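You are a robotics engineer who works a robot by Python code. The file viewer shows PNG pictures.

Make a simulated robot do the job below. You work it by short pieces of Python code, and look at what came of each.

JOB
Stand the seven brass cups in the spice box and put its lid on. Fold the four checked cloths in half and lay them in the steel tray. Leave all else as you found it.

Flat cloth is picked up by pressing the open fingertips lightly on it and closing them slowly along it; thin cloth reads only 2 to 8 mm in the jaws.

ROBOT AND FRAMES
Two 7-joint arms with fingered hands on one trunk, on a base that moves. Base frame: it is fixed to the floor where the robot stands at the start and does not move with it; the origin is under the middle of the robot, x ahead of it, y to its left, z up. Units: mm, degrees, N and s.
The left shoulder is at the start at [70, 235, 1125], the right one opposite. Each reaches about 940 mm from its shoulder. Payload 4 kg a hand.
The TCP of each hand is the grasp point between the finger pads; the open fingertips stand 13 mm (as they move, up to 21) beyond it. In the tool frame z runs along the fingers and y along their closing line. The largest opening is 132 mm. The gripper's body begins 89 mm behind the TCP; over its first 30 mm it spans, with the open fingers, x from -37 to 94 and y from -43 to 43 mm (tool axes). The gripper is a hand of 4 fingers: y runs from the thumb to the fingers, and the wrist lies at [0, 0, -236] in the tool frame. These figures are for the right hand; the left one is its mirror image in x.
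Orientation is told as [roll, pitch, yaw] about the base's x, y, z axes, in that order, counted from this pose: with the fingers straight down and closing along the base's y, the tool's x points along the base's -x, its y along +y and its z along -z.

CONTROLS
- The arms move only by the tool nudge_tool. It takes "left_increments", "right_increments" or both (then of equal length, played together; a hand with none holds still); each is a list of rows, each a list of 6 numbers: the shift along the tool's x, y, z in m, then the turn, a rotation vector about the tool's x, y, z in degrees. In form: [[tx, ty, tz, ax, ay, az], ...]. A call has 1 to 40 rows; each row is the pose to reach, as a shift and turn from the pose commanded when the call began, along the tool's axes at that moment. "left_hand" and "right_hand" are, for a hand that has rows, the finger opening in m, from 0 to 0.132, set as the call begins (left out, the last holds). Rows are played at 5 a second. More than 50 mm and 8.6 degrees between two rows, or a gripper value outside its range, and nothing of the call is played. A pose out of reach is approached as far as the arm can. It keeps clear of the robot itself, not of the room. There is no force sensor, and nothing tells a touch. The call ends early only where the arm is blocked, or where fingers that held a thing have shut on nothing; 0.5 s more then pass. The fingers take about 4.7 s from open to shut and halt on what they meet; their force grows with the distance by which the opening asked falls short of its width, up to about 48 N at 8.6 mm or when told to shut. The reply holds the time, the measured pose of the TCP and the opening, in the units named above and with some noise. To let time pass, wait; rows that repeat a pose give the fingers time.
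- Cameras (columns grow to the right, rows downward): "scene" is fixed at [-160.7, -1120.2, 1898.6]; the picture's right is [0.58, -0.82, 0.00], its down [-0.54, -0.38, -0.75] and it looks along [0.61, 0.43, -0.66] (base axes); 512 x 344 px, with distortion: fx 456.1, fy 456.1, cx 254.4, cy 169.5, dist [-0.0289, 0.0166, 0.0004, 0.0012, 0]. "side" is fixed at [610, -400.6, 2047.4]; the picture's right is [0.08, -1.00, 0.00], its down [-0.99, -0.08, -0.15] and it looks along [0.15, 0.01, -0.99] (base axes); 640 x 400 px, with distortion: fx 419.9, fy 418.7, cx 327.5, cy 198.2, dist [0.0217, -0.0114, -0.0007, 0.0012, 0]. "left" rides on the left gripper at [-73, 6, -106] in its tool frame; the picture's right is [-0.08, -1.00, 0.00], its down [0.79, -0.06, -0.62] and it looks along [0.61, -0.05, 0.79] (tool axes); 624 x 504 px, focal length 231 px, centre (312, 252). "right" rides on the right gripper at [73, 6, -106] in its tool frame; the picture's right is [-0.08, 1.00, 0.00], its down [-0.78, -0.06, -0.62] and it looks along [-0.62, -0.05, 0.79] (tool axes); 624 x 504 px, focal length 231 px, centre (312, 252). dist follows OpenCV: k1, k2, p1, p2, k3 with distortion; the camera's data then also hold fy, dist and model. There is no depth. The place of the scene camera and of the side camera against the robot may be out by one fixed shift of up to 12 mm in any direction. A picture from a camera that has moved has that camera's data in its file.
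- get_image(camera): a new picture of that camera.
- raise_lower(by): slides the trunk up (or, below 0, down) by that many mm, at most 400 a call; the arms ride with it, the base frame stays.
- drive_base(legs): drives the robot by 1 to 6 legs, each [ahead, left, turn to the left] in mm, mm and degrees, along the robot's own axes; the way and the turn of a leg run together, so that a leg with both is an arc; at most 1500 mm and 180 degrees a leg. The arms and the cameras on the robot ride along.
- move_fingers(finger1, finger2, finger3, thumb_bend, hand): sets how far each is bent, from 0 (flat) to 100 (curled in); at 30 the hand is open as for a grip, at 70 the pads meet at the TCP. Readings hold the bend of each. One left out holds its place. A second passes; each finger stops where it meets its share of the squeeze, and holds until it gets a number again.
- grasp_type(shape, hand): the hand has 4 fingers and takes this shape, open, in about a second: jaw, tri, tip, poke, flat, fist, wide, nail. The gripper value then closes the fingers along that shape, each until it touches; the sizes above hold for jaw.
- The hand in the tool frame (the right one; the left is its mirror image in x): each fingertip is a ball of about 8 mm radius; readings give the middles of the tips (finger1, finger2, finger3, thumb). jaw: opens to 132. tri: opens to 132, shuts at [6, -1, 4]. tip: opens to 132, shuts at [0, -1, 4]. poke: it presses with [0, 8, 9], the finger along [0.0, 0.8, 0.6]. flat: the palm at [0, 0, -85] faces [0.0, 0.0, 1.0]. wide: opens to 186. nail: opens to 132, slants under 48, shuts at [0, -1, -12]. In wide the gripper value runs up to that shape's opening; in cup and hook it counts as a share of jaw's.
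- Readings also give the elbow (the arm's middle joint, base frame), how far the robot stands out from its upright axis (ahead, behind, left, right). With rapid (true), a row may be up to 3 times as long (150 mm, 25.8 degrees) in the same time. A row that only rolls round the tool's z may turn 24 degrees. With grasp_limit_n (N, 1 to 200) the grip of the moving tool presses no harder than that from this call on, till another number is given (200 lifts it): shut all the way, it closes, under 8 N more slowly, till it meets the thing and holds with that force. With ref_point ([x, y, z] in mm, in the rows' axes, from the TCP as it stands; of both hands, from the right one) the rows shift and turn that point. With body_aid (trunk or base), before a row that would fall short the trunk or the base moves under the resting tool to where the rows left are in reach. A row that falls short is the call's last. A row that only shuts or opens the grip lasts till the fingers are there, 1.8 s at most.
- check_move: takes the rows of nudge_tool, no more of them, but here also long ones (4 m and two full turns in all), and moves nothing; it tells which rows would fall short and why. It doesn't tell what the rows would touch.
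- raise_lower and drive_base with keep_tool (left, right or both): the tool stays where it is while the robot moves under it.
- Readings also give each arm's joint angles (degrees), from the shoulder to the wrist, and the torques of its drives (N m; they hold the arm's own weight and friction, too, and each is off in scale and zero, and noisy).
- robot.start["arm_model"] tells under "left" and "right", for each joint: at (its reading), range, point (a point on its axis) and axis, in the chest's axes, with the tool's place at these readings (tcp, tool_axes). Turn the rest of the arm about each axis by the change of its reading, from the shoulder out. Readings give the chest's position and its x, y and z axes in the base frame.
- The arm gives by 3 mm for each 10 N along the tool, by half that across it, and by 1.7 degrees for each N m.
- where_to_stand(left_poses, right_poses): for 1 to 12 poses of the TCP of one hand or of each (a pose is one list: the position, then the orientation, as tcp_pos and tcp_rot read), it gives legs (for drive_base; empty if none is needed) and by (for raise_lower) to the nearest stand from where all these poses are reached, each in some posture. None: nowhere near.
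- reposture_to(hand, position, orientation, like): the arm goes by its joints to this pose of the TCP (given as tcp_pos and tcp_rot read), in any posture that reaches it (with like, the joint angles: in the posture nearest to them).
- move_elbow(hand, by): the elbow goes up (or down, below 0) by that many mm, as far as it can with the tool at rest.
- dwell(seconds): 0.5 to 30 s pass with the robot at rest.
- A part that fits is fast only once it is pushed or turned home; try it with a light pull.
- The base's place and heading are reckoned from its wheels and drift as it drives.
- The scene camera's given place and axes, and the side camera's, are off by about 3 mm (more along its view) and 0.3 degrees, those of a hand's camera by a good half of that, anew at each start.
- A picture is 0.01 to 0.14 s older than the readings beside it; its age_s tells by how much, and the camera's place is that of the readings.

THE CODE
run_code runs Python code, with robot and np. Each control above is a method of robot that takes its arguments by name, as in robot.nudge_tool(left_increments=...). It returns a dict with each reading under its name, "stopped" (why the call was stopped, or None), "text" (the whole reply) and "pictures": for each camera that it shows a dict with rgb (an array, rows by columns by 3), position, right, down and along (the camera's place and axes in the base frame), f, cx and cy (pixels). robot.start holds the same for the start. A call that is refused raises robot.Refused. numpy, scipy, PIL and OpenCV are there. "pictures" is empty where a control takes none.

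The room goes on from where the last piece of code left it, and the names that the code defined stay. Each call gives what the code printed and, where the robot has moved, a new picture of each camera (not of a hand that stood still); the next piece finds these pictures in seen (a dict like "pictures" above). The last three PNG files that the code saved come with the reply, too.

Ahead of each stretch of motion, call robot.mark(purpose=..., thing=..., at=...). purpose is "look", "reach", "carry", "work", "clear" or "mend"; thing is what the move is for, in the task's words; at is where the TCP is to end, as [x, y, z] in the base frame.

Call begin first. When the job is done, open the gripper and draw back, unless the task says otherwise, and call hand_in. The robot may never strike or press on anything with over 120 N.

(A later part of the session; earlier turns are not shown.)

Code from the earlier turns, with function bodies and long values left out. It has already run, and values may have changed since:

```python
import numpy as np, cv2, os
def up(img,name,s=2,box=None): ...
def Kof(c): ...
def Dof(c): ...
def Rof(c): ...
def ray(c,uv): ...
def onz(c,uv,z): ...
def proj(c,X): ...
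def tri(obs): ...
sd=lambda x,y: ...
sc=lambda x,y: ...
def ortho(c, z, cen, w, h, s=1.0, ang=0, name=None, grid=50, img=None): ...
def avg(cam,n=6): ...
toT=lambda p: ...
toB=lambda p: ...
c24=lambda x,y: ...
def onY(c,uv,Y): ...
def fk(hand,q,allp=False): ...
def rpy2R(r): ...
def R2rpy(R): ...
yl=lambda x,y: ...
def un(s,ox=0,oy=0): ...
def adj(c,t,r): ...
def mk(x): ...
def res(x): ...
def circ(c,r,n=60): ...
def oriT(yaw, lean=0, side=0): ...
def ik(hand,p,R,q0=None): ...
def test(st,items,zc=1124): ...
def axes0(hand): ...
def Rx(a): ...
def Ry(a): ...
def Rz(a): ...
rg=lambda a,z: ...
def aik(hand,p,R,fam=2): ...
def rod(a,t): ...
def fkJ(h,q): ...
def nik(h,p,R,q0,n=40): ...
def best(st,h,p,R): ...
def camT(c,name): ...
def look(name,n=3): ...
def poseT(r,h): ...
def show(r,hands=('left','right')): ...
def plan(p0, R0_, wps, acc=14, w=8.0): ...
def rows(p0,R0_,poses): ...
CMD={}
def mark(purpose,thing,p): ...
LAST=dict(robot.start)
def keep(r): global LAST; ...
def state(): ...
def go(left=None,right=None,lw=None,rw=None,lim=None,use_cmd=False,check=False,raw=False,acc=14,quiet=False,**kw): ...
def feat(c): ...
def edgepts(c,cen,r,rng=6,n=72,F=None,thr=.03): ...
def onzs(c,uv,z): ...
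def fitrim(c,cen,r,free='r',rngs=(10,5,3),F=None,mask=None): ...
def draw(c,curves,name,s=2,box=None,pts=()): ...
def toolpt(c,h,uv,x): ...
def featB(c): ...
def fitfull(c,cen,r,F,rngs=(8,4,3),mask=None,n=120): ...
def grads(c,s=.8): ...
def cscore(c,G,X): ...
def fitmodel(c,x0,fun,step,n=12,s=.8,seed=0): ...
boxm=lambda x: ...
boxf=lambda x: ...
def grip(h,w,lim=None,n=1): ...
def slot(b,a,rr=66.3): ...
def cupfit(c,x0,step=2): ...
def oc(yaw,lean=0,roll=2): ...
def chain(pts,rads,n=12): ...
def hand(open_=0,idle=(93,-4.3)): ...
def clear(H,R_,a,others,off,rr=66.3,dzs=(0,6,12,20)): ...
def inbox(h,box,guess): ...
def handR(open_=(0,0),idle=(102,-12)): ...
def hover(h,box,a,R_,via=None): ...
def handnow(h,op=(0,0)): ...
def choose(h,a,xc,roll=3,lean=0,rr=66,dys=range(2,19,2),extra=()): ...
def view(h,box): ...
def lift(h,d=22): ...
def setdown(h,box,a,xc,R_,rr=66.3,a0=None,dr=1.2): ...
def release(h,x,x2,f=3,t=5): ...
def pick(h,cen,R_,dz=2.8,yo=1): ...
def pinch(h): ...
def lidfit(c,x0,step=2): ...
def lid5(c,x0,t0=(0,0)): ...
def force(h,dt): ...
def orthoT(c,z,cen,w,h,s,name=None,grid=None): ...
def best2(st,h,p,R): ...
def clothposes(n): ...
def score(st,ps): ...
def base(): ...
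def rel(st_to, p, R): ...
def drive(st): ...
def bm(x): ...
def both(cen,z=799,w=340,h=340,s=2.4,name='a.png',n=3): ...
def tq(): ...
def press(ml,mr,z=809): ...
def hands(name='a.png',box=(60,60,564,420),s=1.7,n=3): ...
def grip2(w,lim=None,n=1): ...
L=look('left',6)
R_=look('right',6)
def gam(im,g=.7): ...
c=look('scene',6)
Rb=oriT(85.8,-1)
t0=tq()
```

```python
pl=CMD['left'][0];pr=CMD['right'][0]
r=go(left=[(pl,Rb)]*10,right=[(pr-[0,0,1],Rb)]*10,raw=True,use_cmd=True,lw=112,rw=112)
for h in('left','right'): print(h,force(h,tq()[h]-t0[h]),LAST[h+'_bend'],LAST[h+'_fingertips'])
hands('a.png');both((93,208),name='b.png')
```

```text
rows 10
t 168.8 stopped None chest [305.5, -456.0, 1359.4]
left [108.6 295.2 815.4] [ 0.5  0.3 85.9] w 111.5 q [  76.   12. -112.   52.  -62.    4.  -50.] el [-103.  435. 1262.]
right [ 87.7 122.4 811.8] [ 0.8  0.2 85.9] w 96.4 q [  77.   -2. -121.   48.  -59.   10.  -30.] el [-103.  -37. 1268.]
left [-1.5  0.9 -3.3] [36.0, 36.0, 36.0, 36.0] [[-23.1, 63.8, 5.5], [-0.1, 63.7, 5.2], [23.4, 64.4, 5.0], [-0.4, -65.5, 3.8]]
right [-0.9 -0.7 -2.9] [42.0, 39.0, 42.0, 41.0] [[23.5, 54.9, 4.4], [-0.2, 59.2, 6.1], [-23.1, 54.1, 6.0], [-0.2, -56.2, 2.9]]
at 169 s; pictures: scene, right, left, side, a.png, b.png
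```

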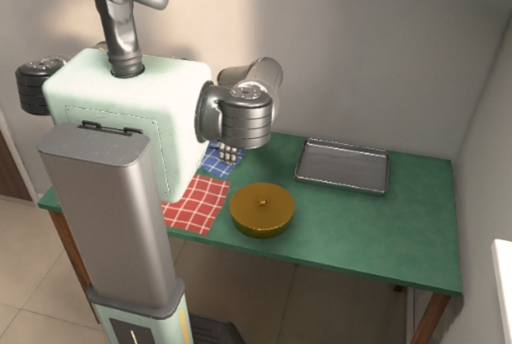

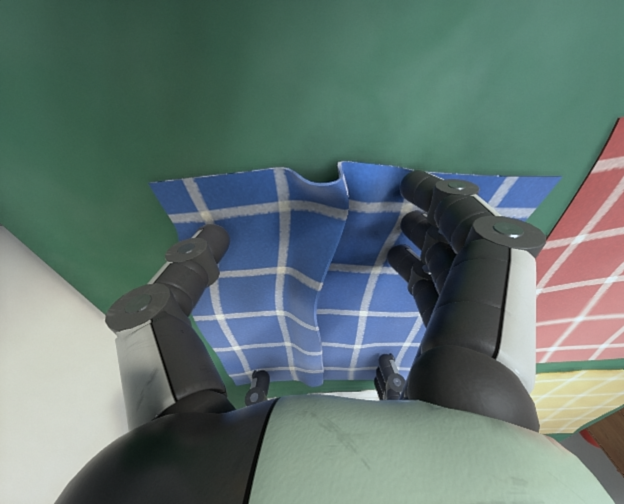

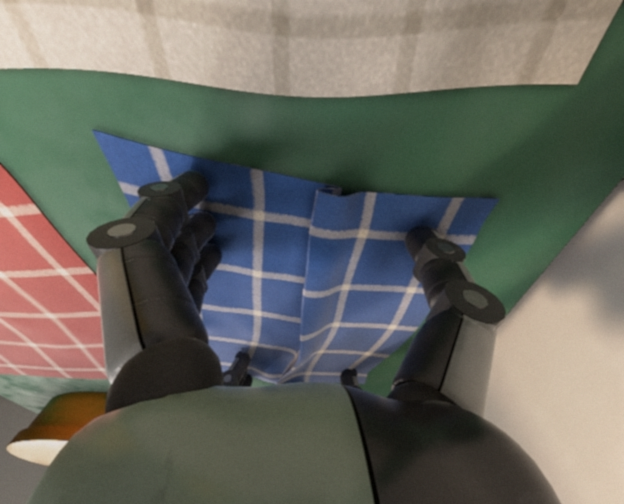

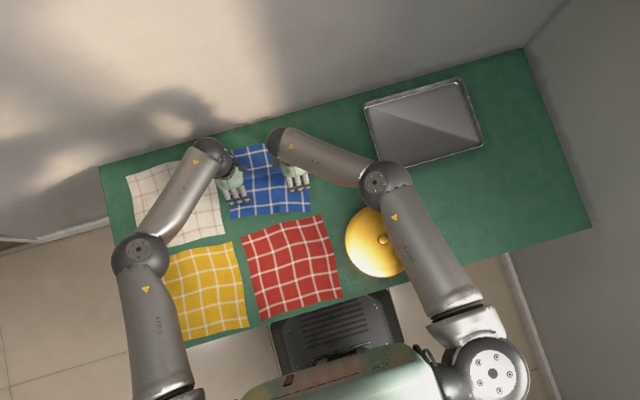

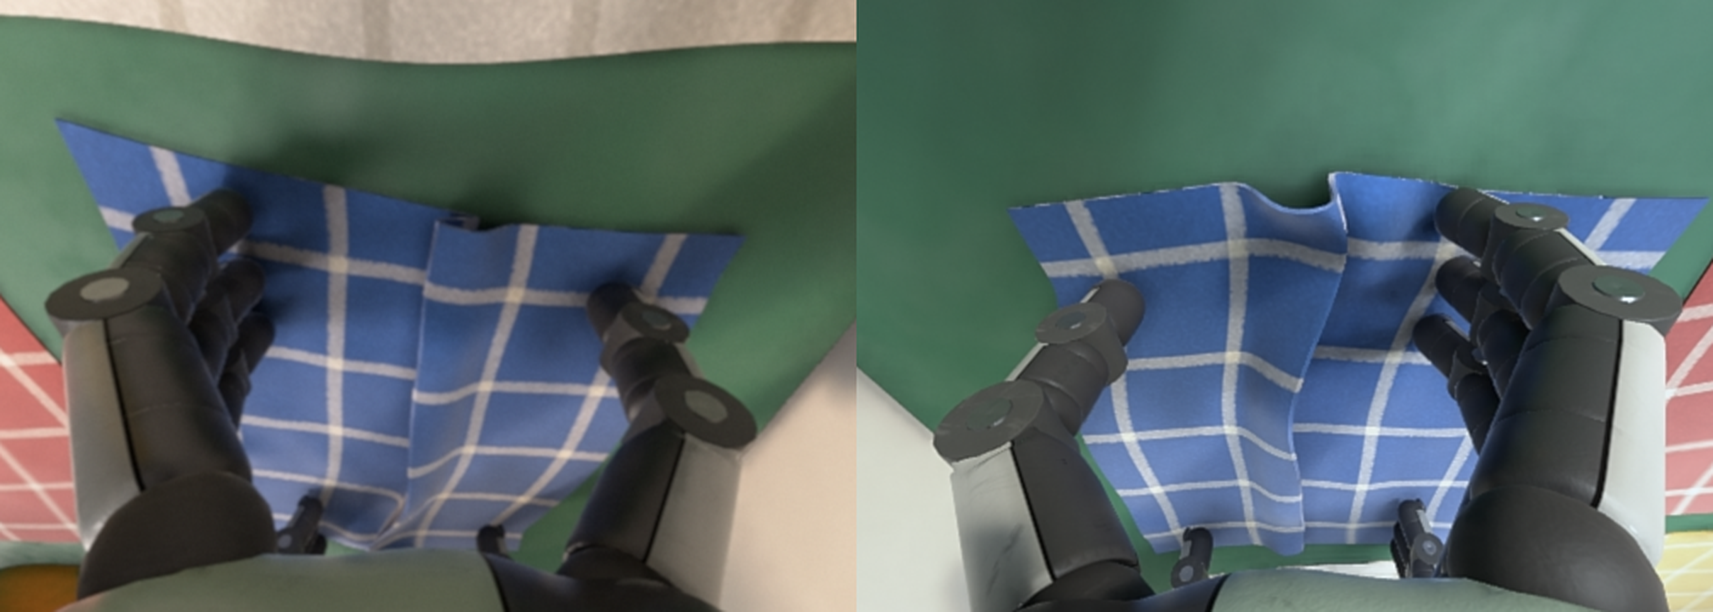

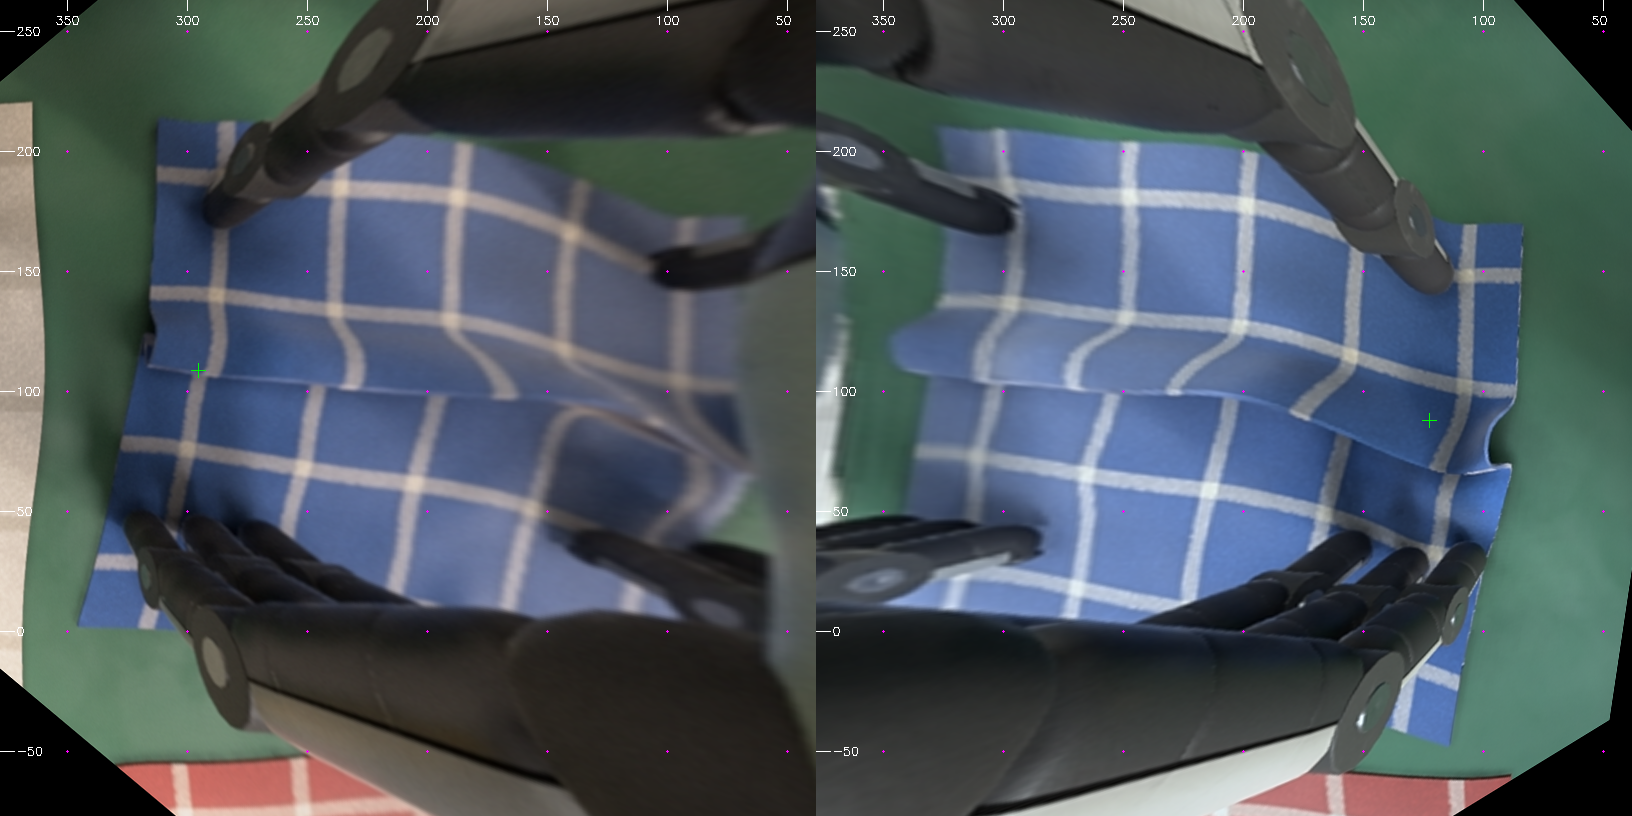

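```python
mark('mend','smooth the blue checked cloth flat',[116,122,813])
Rl=oriT(85.8,4);Rr=oriT(85.8,-7)
r=go(left=[([106,296,816],Rl,2.,1),([66,296,816],Rl,7)],right=[([89,122,812.5],Rr,1.5,1),([117,122,812.5],Rr,5)],use_cmd=True)
for h in('left','right'): print(h,force(h,tq()[h]-t0[h]),LAST[h+'_bend'],LAST[h+'_fingertips'])
hands('a.png');both((93,208),name='b.png')
```

```text
rows 9
t 173.8 stopped None chest [303.0, -457.0, 1359.9]
left [ 67.4 295.7 819.6] [-3.6 -0.4 85.8] w 110.6 q [  76.   20. -110.   72.  -60.   -8.  -42.] el [-112.  487. 1267.]
right [119.9 123.  816.2] [ 5.1  0.7 85.8] w 113.5 q [  51.   -9.  -17.   26.  -45.  -78. -114.] el [-153.  -12. 1168.]
left [-4.4 -0.7 -7.5] [39.0, 36.0, 36.0, 36.0] [[-23.1, 58.9, 6.0], [-0.1, 63.7, 5.2], [22.9, 65.7, 4.9], [0.2, -66.4, 2.0]]
right [  9.8   4.6 -13.8] [36.0, 36.0, 37.0, 35.0] [[22.6, 63.8, 4.9], [-0.1, 62.6, 5.0], [-22.8, 63.2, 5.9], [1.0, -72.4, 2.4]]
at 174 s; pictures: scene, right, left, side, a.png, b.png
```

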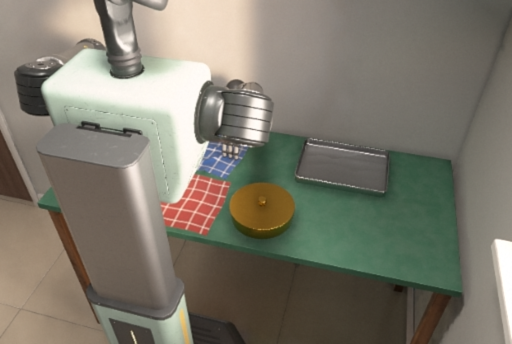

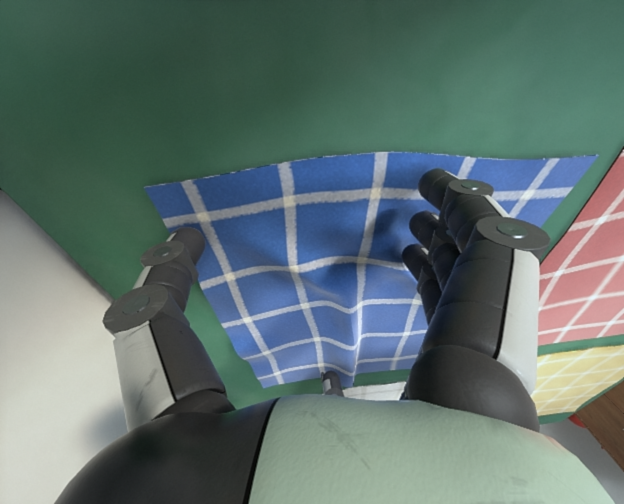

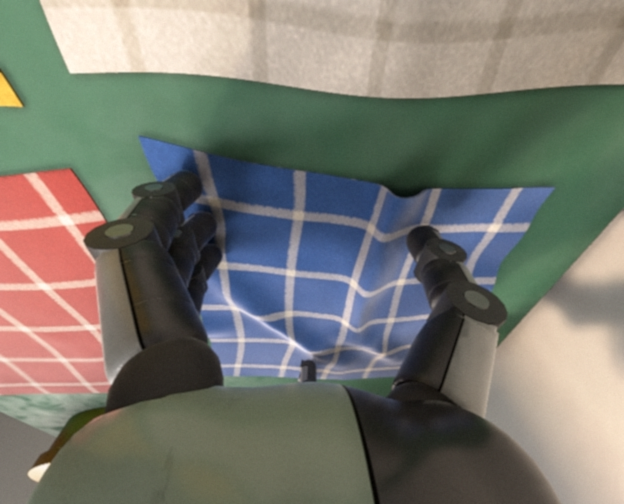

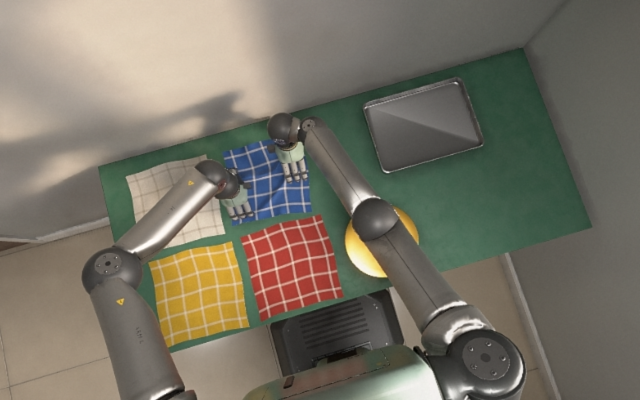

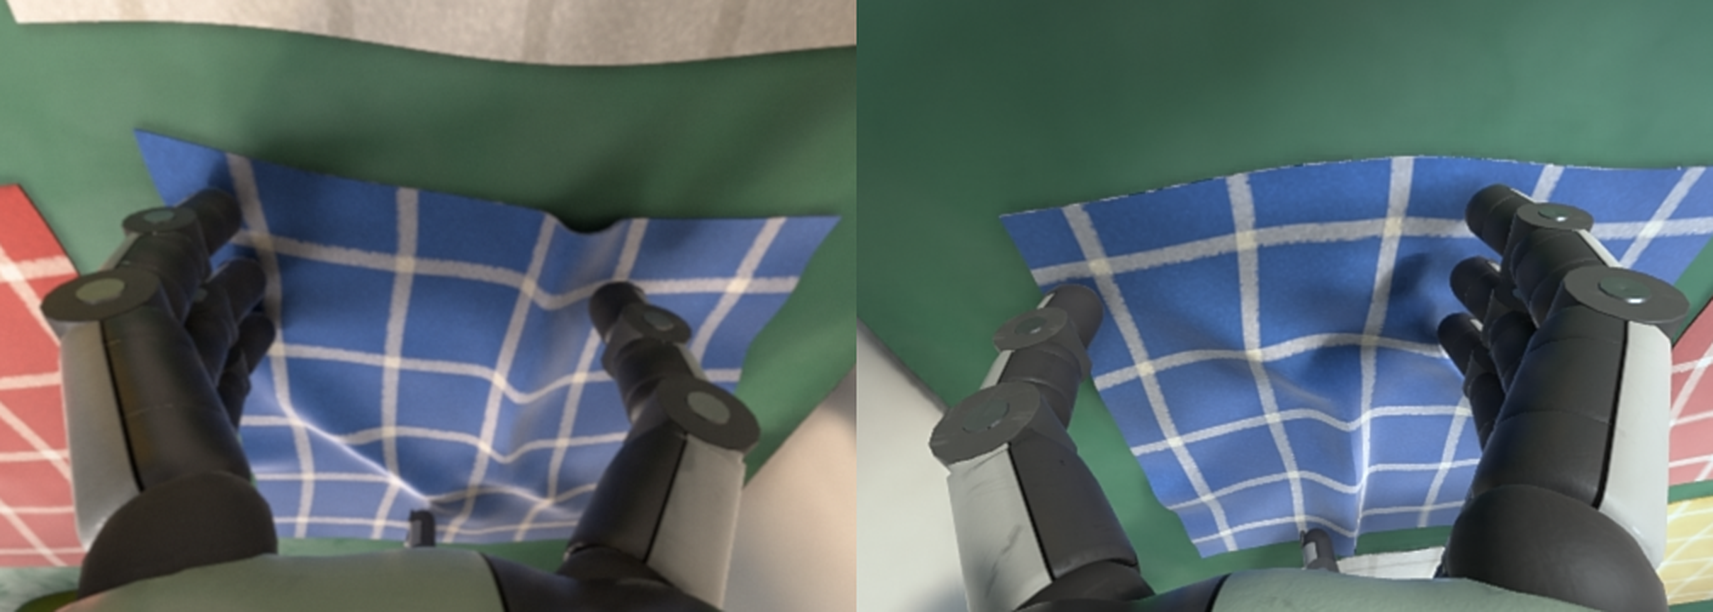

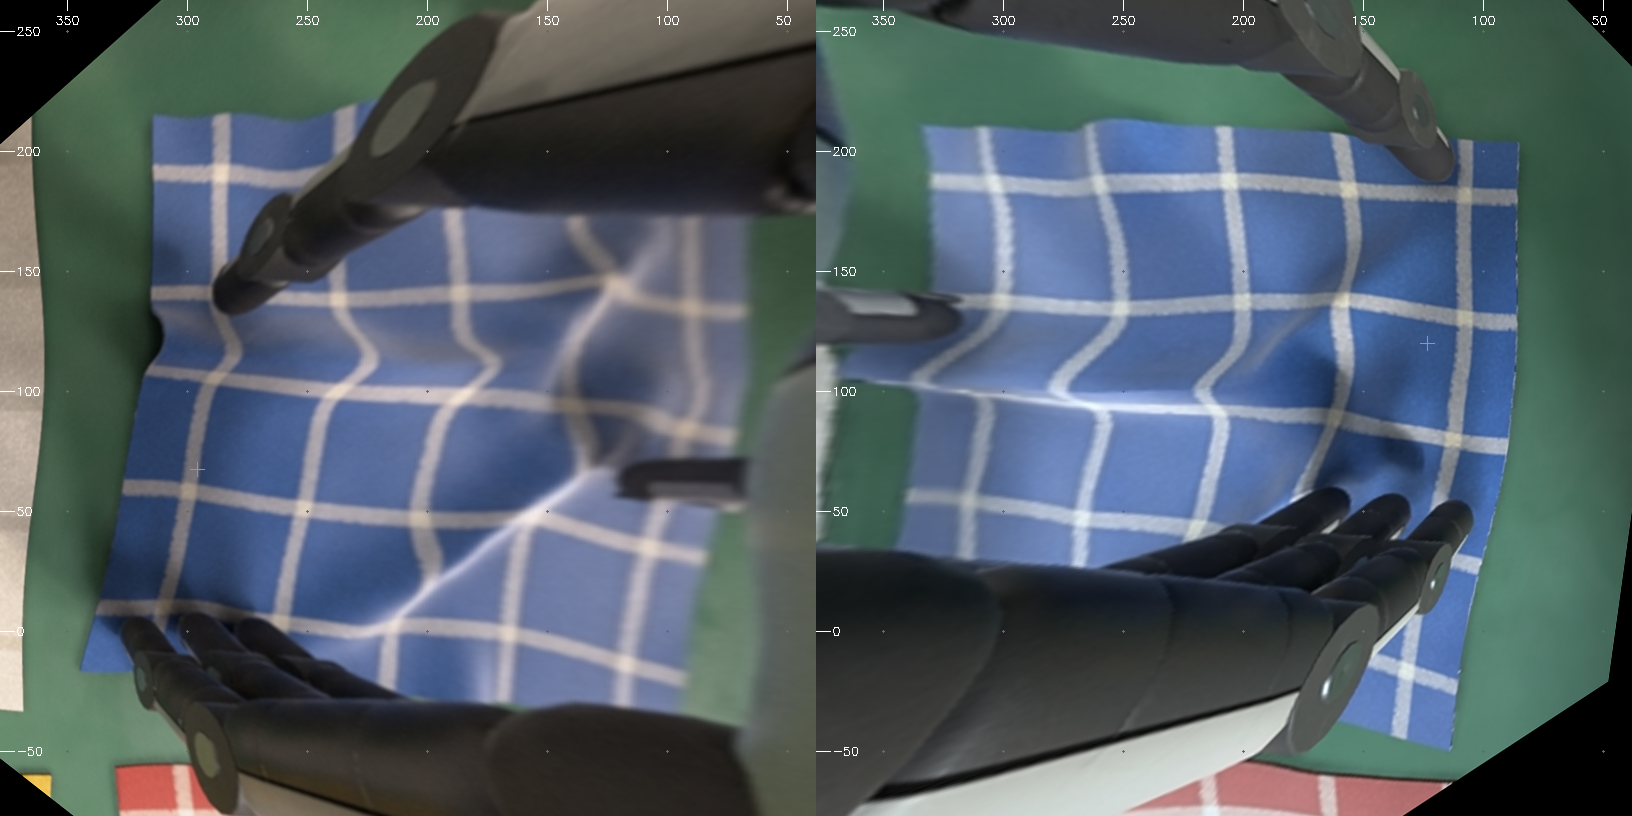

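```python
am=robot.start['arm_model']['right'];print([ (j['range']) for j in am['joints']] if 'joints' in am else am)
print(r['text'][:200]);print(LAST['right_joint angles'],LAST['right_elbow'])
go(left=[([70,296,826],oriT(85.8,2),8,3),([99,294,824],oriT(84,-1.5),12,3),([99,294,812],None,5)],right=[([117,122,824],oriT(85.8,-5),8,3),([80,124,822],oriT(84,-1.5),12,3),([80,124,809],oriT(84,-7),5)],use_cmd=True,check=True)
```

```text
{'at': [6.58, 126.75, -12.68, 117.12, -67.96, 30.41, 26.9], 'range': [[-66.0, 170.0], [-23.0, 147.0], [-147.0, 147.0], [2.0, 144.0], [-84.0, 84.0], [-115.0, 115.0], [-172.0, 172.0]], 'point': [[66.7, -160.2, 0.8], [66.7, -233.5, 0.9], [59.3, -316.8, 63.0], [73.3, -515.5, 205.9], [341.2, -470.4, 130.8], [358.9, -505.6, 62.9], [358.8, -505.5, 7.9]], 'axis': [[0.0, -1.0, 0.0018], [-0.9931, -0.0002, -0.1176], [-0.0704, -0.8001, 0.5957], [0.1261, 0.5852, 0.801], [0.3884, -0.7721, 0.503], [0.8934, 0.4492, -0.0004], [-0.002, 0.0031, -1.0]], 'slides': [False, False, False, False, False, False, False], 'tcp': [358.5, -504.9, -173.4], 'tool_axes': [[-1.0, 0.0036, 0.002], [0.0036, 1.0, 0.0031], [-0.002, 0.0031, -1.0]]}
time_s: 173.8
left_tcp_pos: [789.3, -129.5, 819.6]
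left_tcp_rot: [-3.6, -0.4, 106.3]
left_gripper_width: 110.6
left_shape: jaw
left_bend: [39.0, 36.0, 36.0, 36.0]
left_fingertips: [[-23.1, 58.9, 6.0],
[50.8, -9.3, -16.9, 25.5, -45.3, -77.9, -114.0] [691.1, -495.2, 1168.0]
8 every row is in reach
left fingertips at the last pose, as now bent (base frame): [[747.0, -115.0, 809.0], [758.0, -136.0, 808.0], [763.0, -159.0, 808.0], [883.0, -104.0, 807.0]]
right fingertips at the last pose, as now bent (base frame): [[805.0, -324.0, 812.0], [800.0, -302.0, 812.0], [794.0, -279.0, 811.0], [929.0, -268.0, 799.0]]
at 174 s; pictures: scene, side
```

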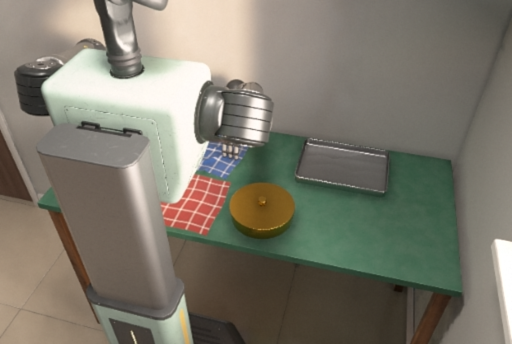

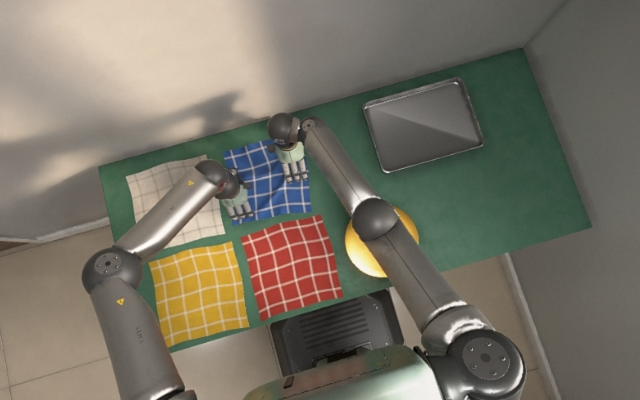

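```python
mark('reach','blue checked cloth',[80,129,807])
Rb=oriT(84,-1.5)
r=go(left=[([70,295,828],oriT(85.5,2),6,4),([99,286,825],Rb,6,4),([99,286,810.5],None,5)],right=[([116,123,826],oriT(85.5,-5),6,4),([80,129,823],Rb,7,4),([80,129,806.5],None,5)],use_cmd=True,lw=70,rw=84)
for h in('left','right'): print(h,force(h,tq()[h]-t0[h]),LAST[h+'_bend'],LAST[h+'_fingertips'])
hands('a.png');both((93,208),name='b.png')
```

```text
rows 11
t 176.8 stopped None chest [301.8, -457.8, 1360.1]
left [ 99.9 285.5 815.4] [ 0.6  0.2 84.3] w 68.6 q [  75.   11. -111.   52.  -62.    3.  -51.] el [-103.  431. 1261.]
right [ 81.3 129.1 813.2] [ 1.1  0.  83.9] w 83.8 q [ 38.  -7. -16.  48. -59. -84. -98.] el [-201.  -25. 1109.]
left [ 0.3 -0.4 -8.9] [49.0, 49.0, 49.0, 50.0] [[-22.7, 43.0, 4.9], [0.3, 42.4, 5.3], [22.9, 42.8, 4.9], [0.3, -44.3, 3.0]]
right [-9.1  2.9  0.9] [45.0, 45.0, 45.0, 45.0] [[22.9, 49.9, 5.2], [0.3, 49.7, 4.9], [-23.1, 50.0, 5.8], [-0.7, -50.4, 3.8]]
at 177 s; pictures: scene, right, left, side, a.png, b.png
```

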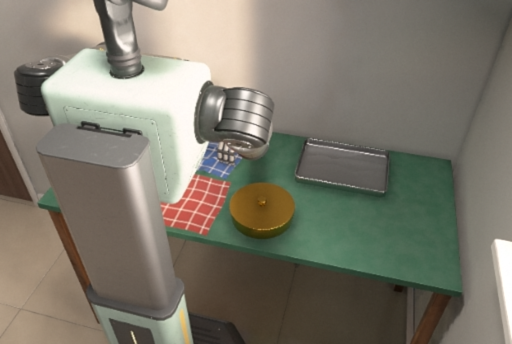

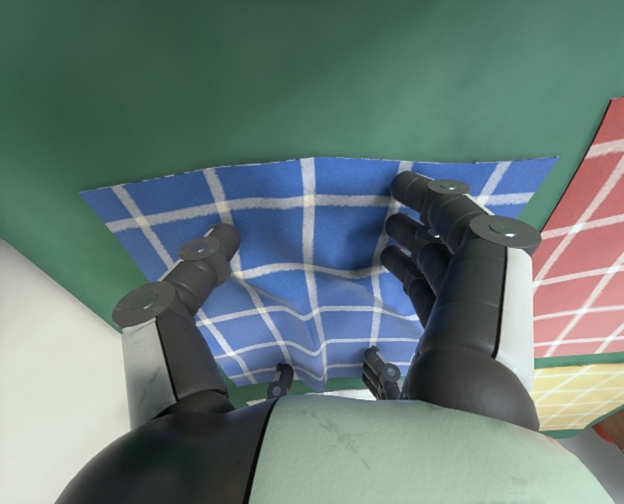

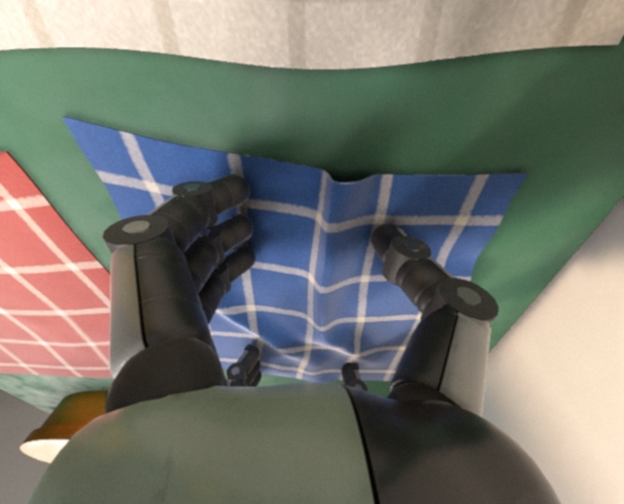

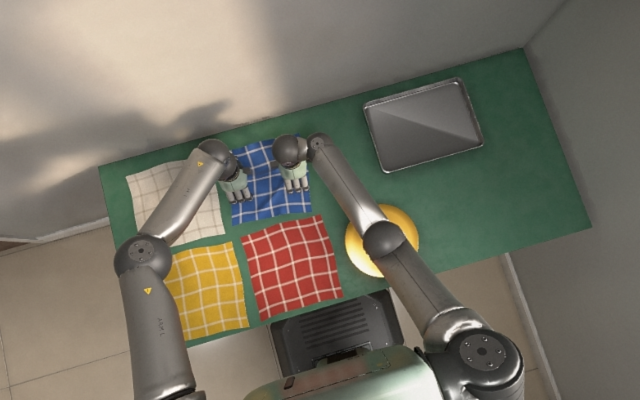

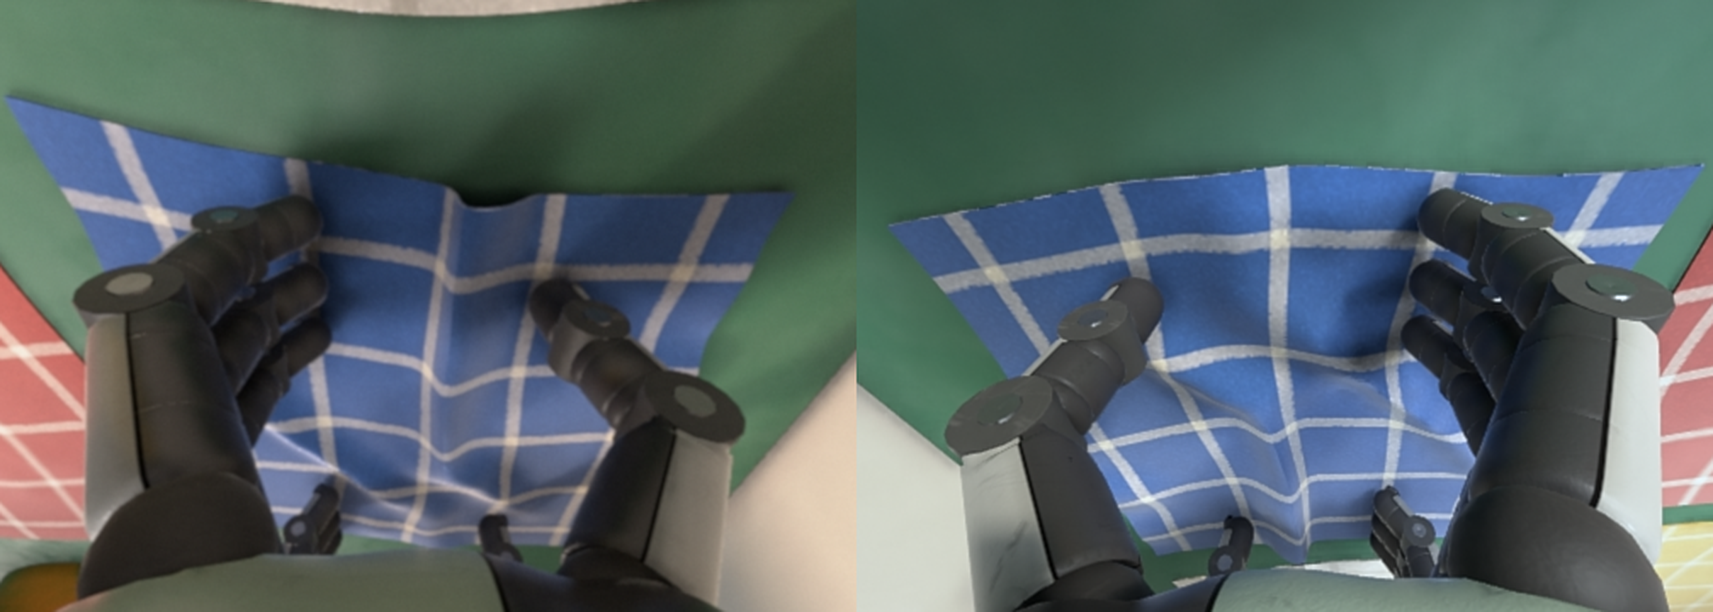

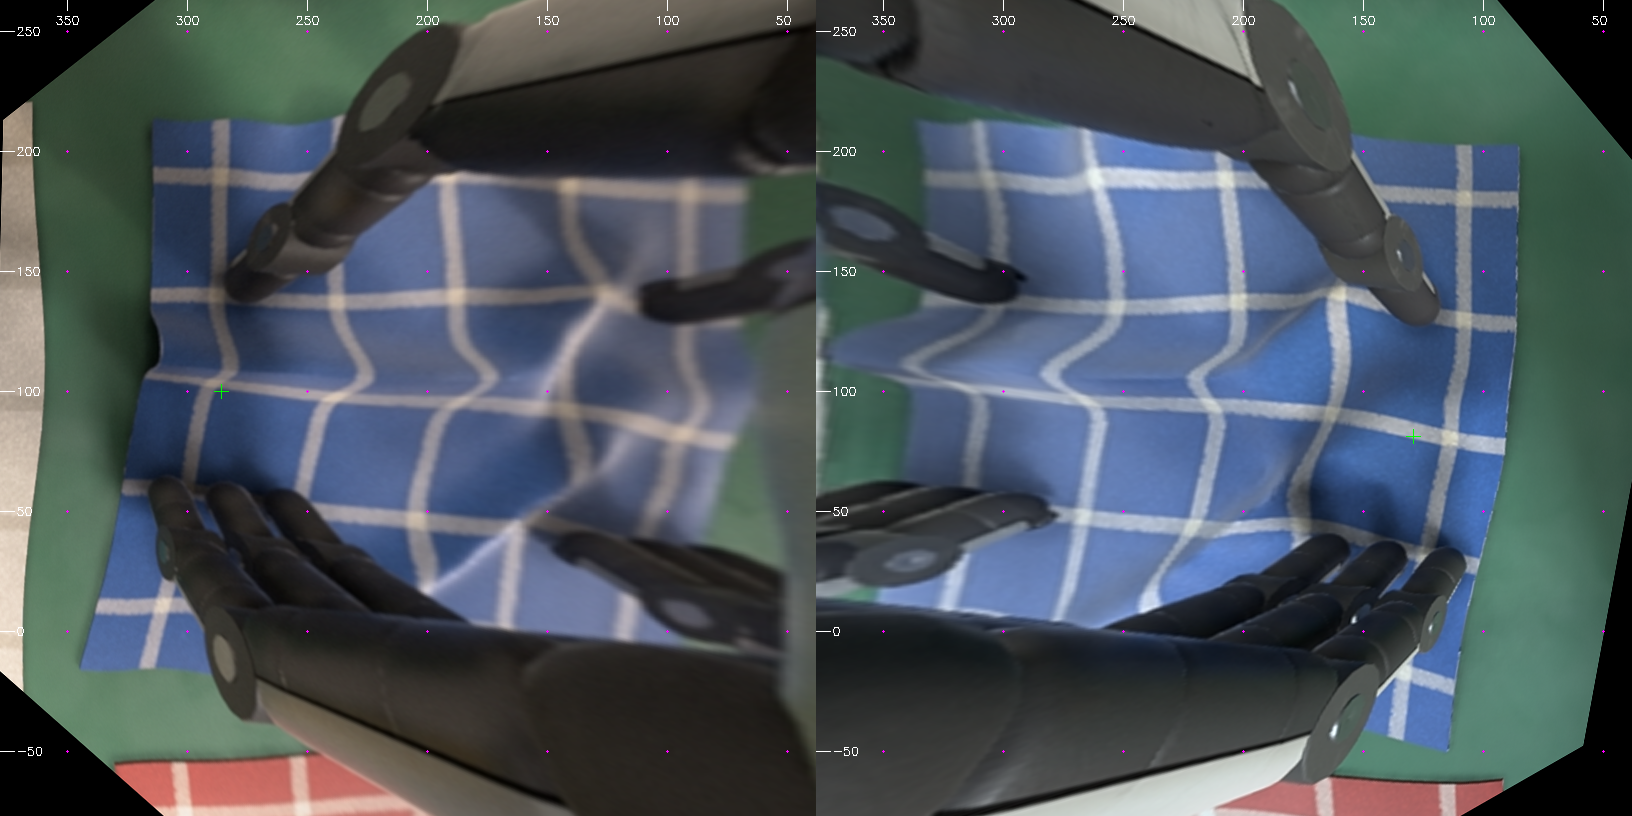

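```python
mark('work','fold the blue checked cloth',[80,129,809])
N=11
def ramp(p0,p1,l0,l1,N,yaw,k=3): return [(np.array(p0)+(np.array(p1)-np.array(p0))*min(1,(i+1)/k),oriT(yaw,l0+(l1-l0)*((i+1)/N)**2)) for i in range(N)]
r=go(left=ramp(CMD['left'][0],[99,286,811],-1.5,-3,N,84),right=ramp(CMD['right'][0],[80,129,808.7],-1.5,-3,N,84),raw=True,use_cmd=True,lw=14,rw=14)
for h in('left','right'): print(h,LAST[h+'_bend'],LAST[h+'_fingertips'])
hands('a.png')
```

```text
rows 11
t 181.3 stopped None chest [302.0, -457.8, 1359.8]
left [ 97.5 284.2 815.6] [ 3.1  0.5 84. ] w 6.6 q [  75.    9. -112.   48.  -64.    7.  -53.] el [-103.  418. 1259.]
right [ 79.9 129.4 813.6] [ 3.2  0.3 84.2] w 0.0 q [ 40.  -8. -15.  44. -60. -85. -99.] el [-194.  -20. 1116.]
left [69.0, 69.0, 71.0, 67.0] [[-23.5, 9.9, 4.9], [-0.7, 9.4, 5.8], [23.2, 4.4, 5.2], [-0.1, -12.8, 3.5]]
right [71.0, 63.0, 71.0, 70.0] [[22.7, 7.5, 4.6], [0.3, 20.3, 5.6], [-23.2, 5.9, 5.9], [0.5, 0.8, 2.1]]
at 181 s; pictures: scene, right, left, side, a.png
```

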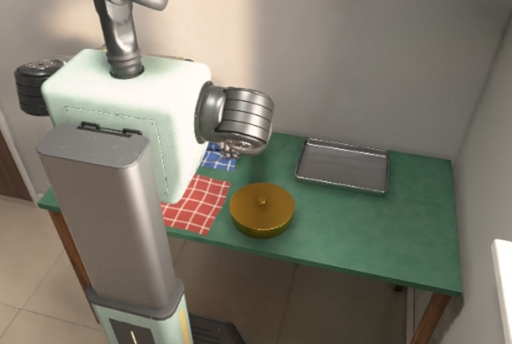

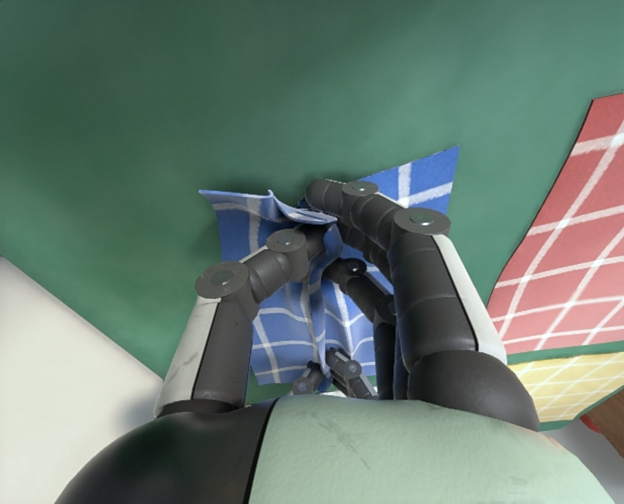

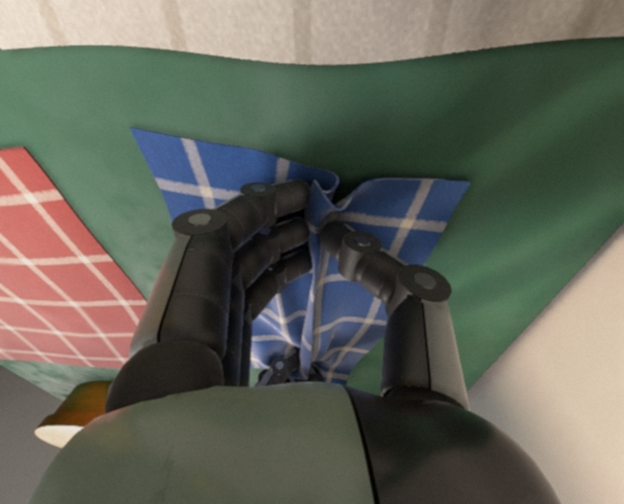

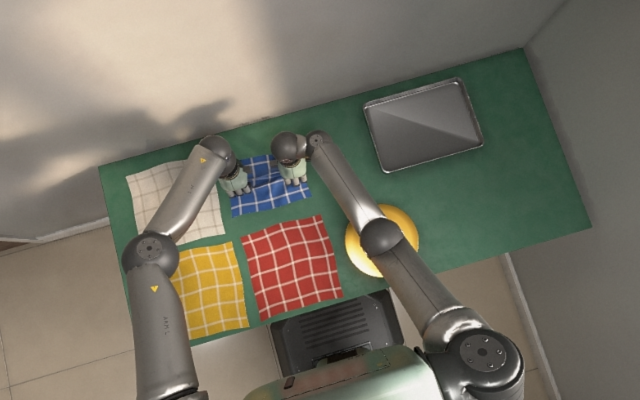

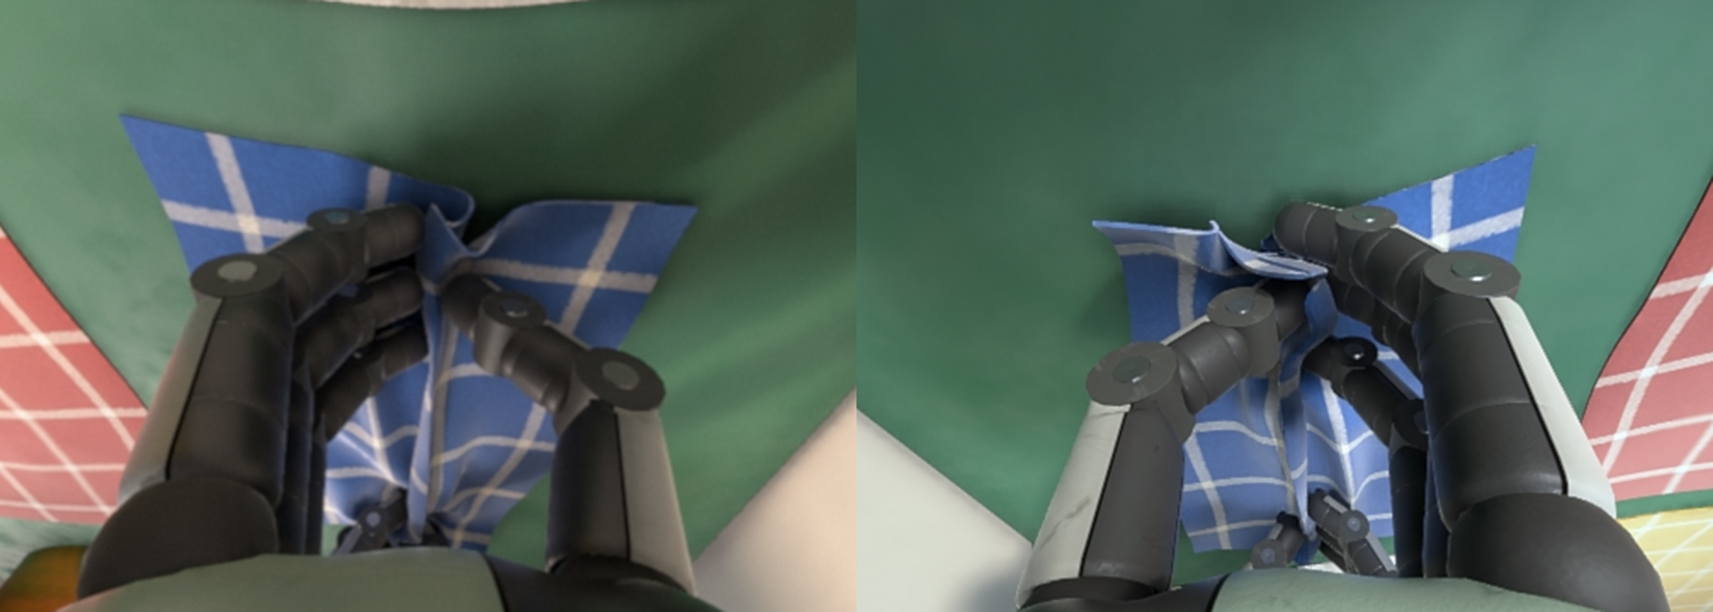

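```python
L=look('left',4);R_=look('right',4)
up(np.hstack([gam(L['rgb'][150:330,230:410]),gam(R_['rgb'][150:330,230:410])]),'a.png',5)
both((93,208),name='b.png')
c=look('side',4);up(c['rgb'][120:240,200:340],'c.png',7)
```

```text
at 181 s; pictures: a.png, b.png, c.png
```

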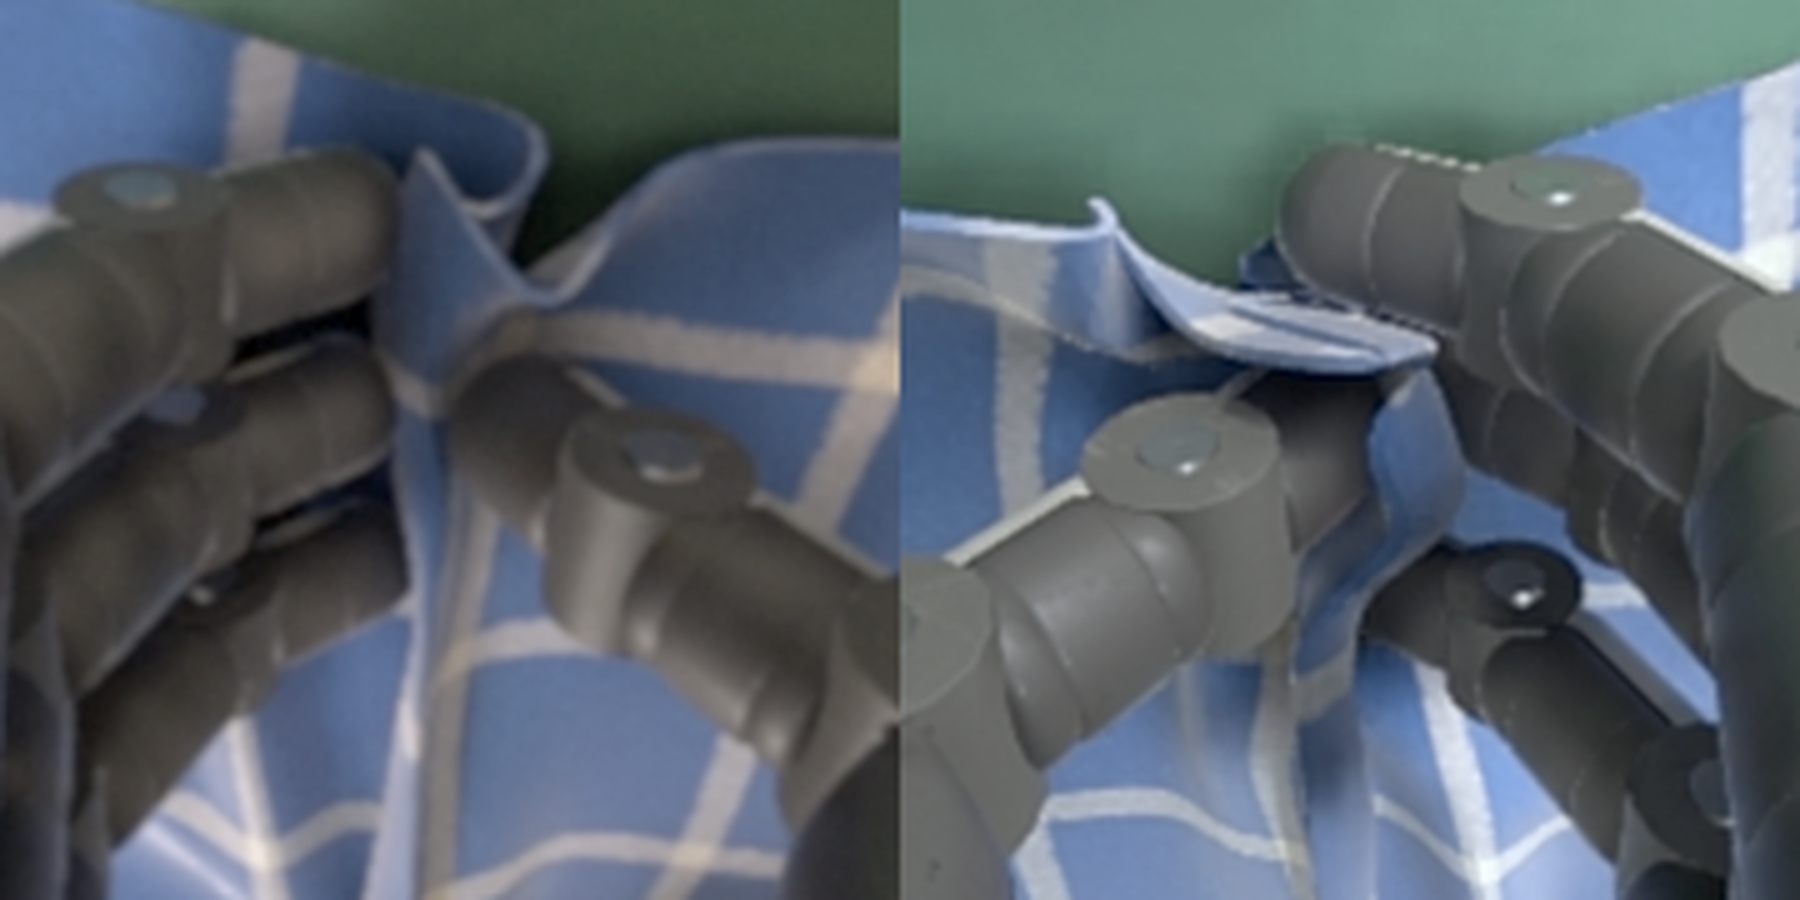

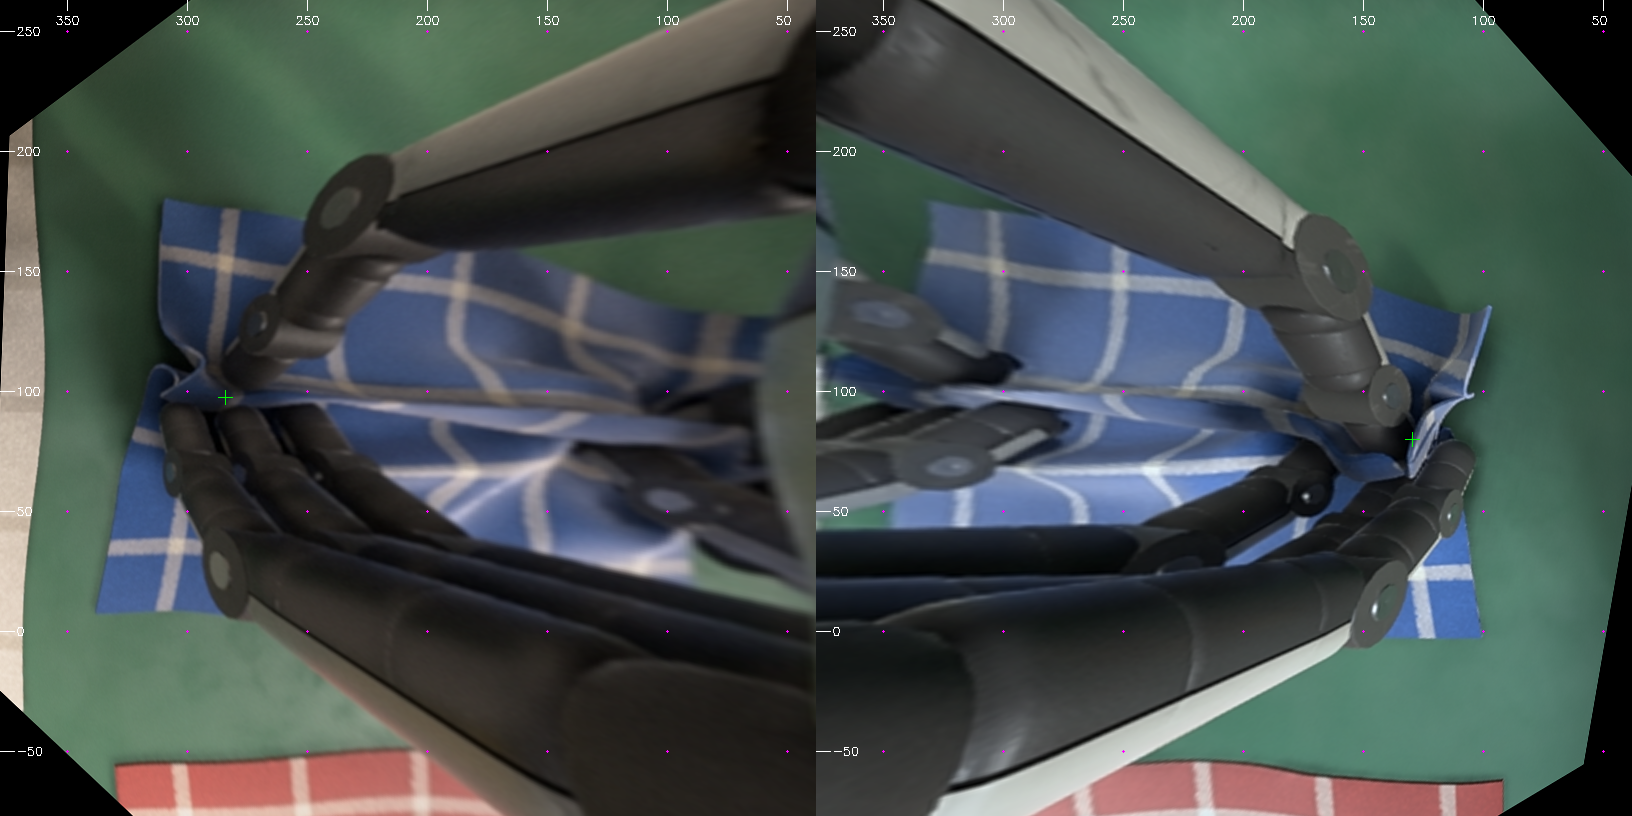

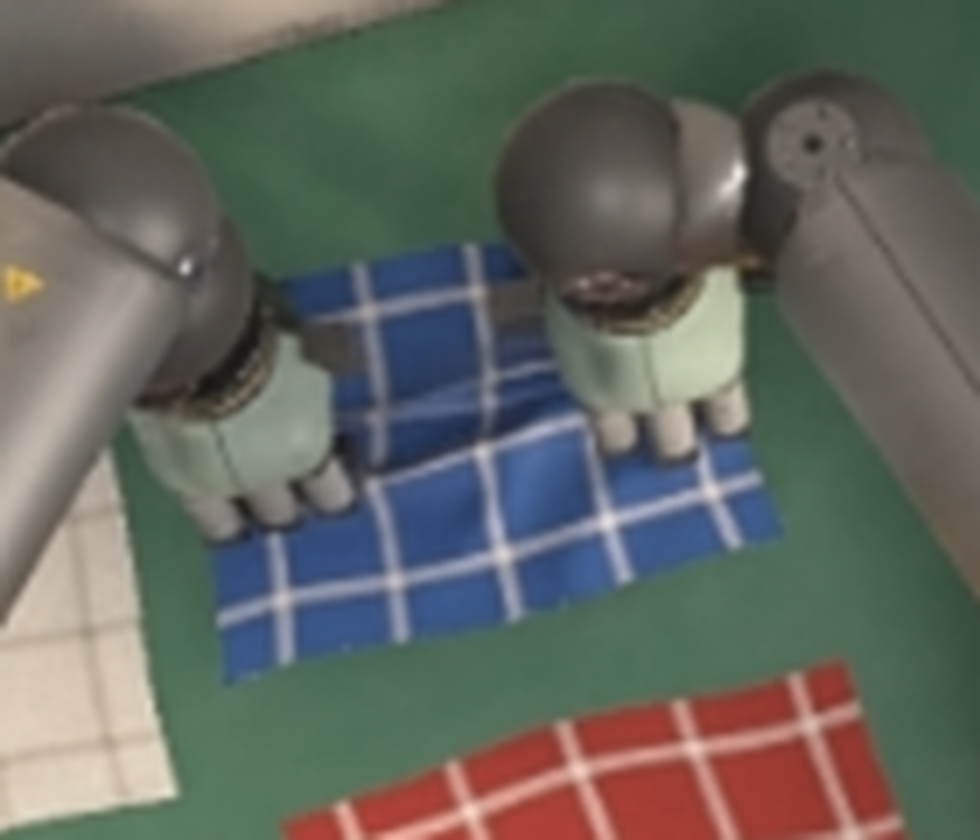

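```python
Rb=oriT(84,-3)
zl=[813,815,816,817,819,823,829,836,842,845];zr=[811,813,814,815,817,821,827,834,840,843]
r=go(left=[(np.array([99,286,z]),Rb) for z in zl],right=[(np.array([80,129,z]),Rb) for z in zr],raw=True,use_cmd=True,lw=0,rw=0,lim=15)
for h in('left','right'): print(h,LAST[h+'_bend'],LAST[h+'_fingertips'])
hands('a.png')
```

```text
rows 10
t 183.8 stopped None chest [305.5, -456.2, 1359.7]
left [ 99.5 285.6 844.9] [ 2.8  0.5 84. ] w 4.0 q [  78.   12. -110.   55.  -67.    5.  -50.] el [ -98.  438. 1279.]
right [ 79.9 129.5 842.8] [ 3.1  0.4 84. ] w 0.0 q [ 38. -11.  -6.  50. -65. -95. -97.] el [-203.   -6. 1110.]
left [72.0, 70.0, 73.0, 68.0] [[-22.7, 4.9, 3.0], [0.1, 7.3, 5.8], [22.8, 1.0, 3.0], [0.0, -10.6, 1.3]]
right [73.0, 63.0, 73.0, 70.0] [[23.2, 3.0, 3.0], [0.3, 20.3, 5.6], [-22.7, 2.4, 3.6], [-0.2, 3.1, 1.3]]
at 184 s; pictures: scene, right, left, side, a.png
```

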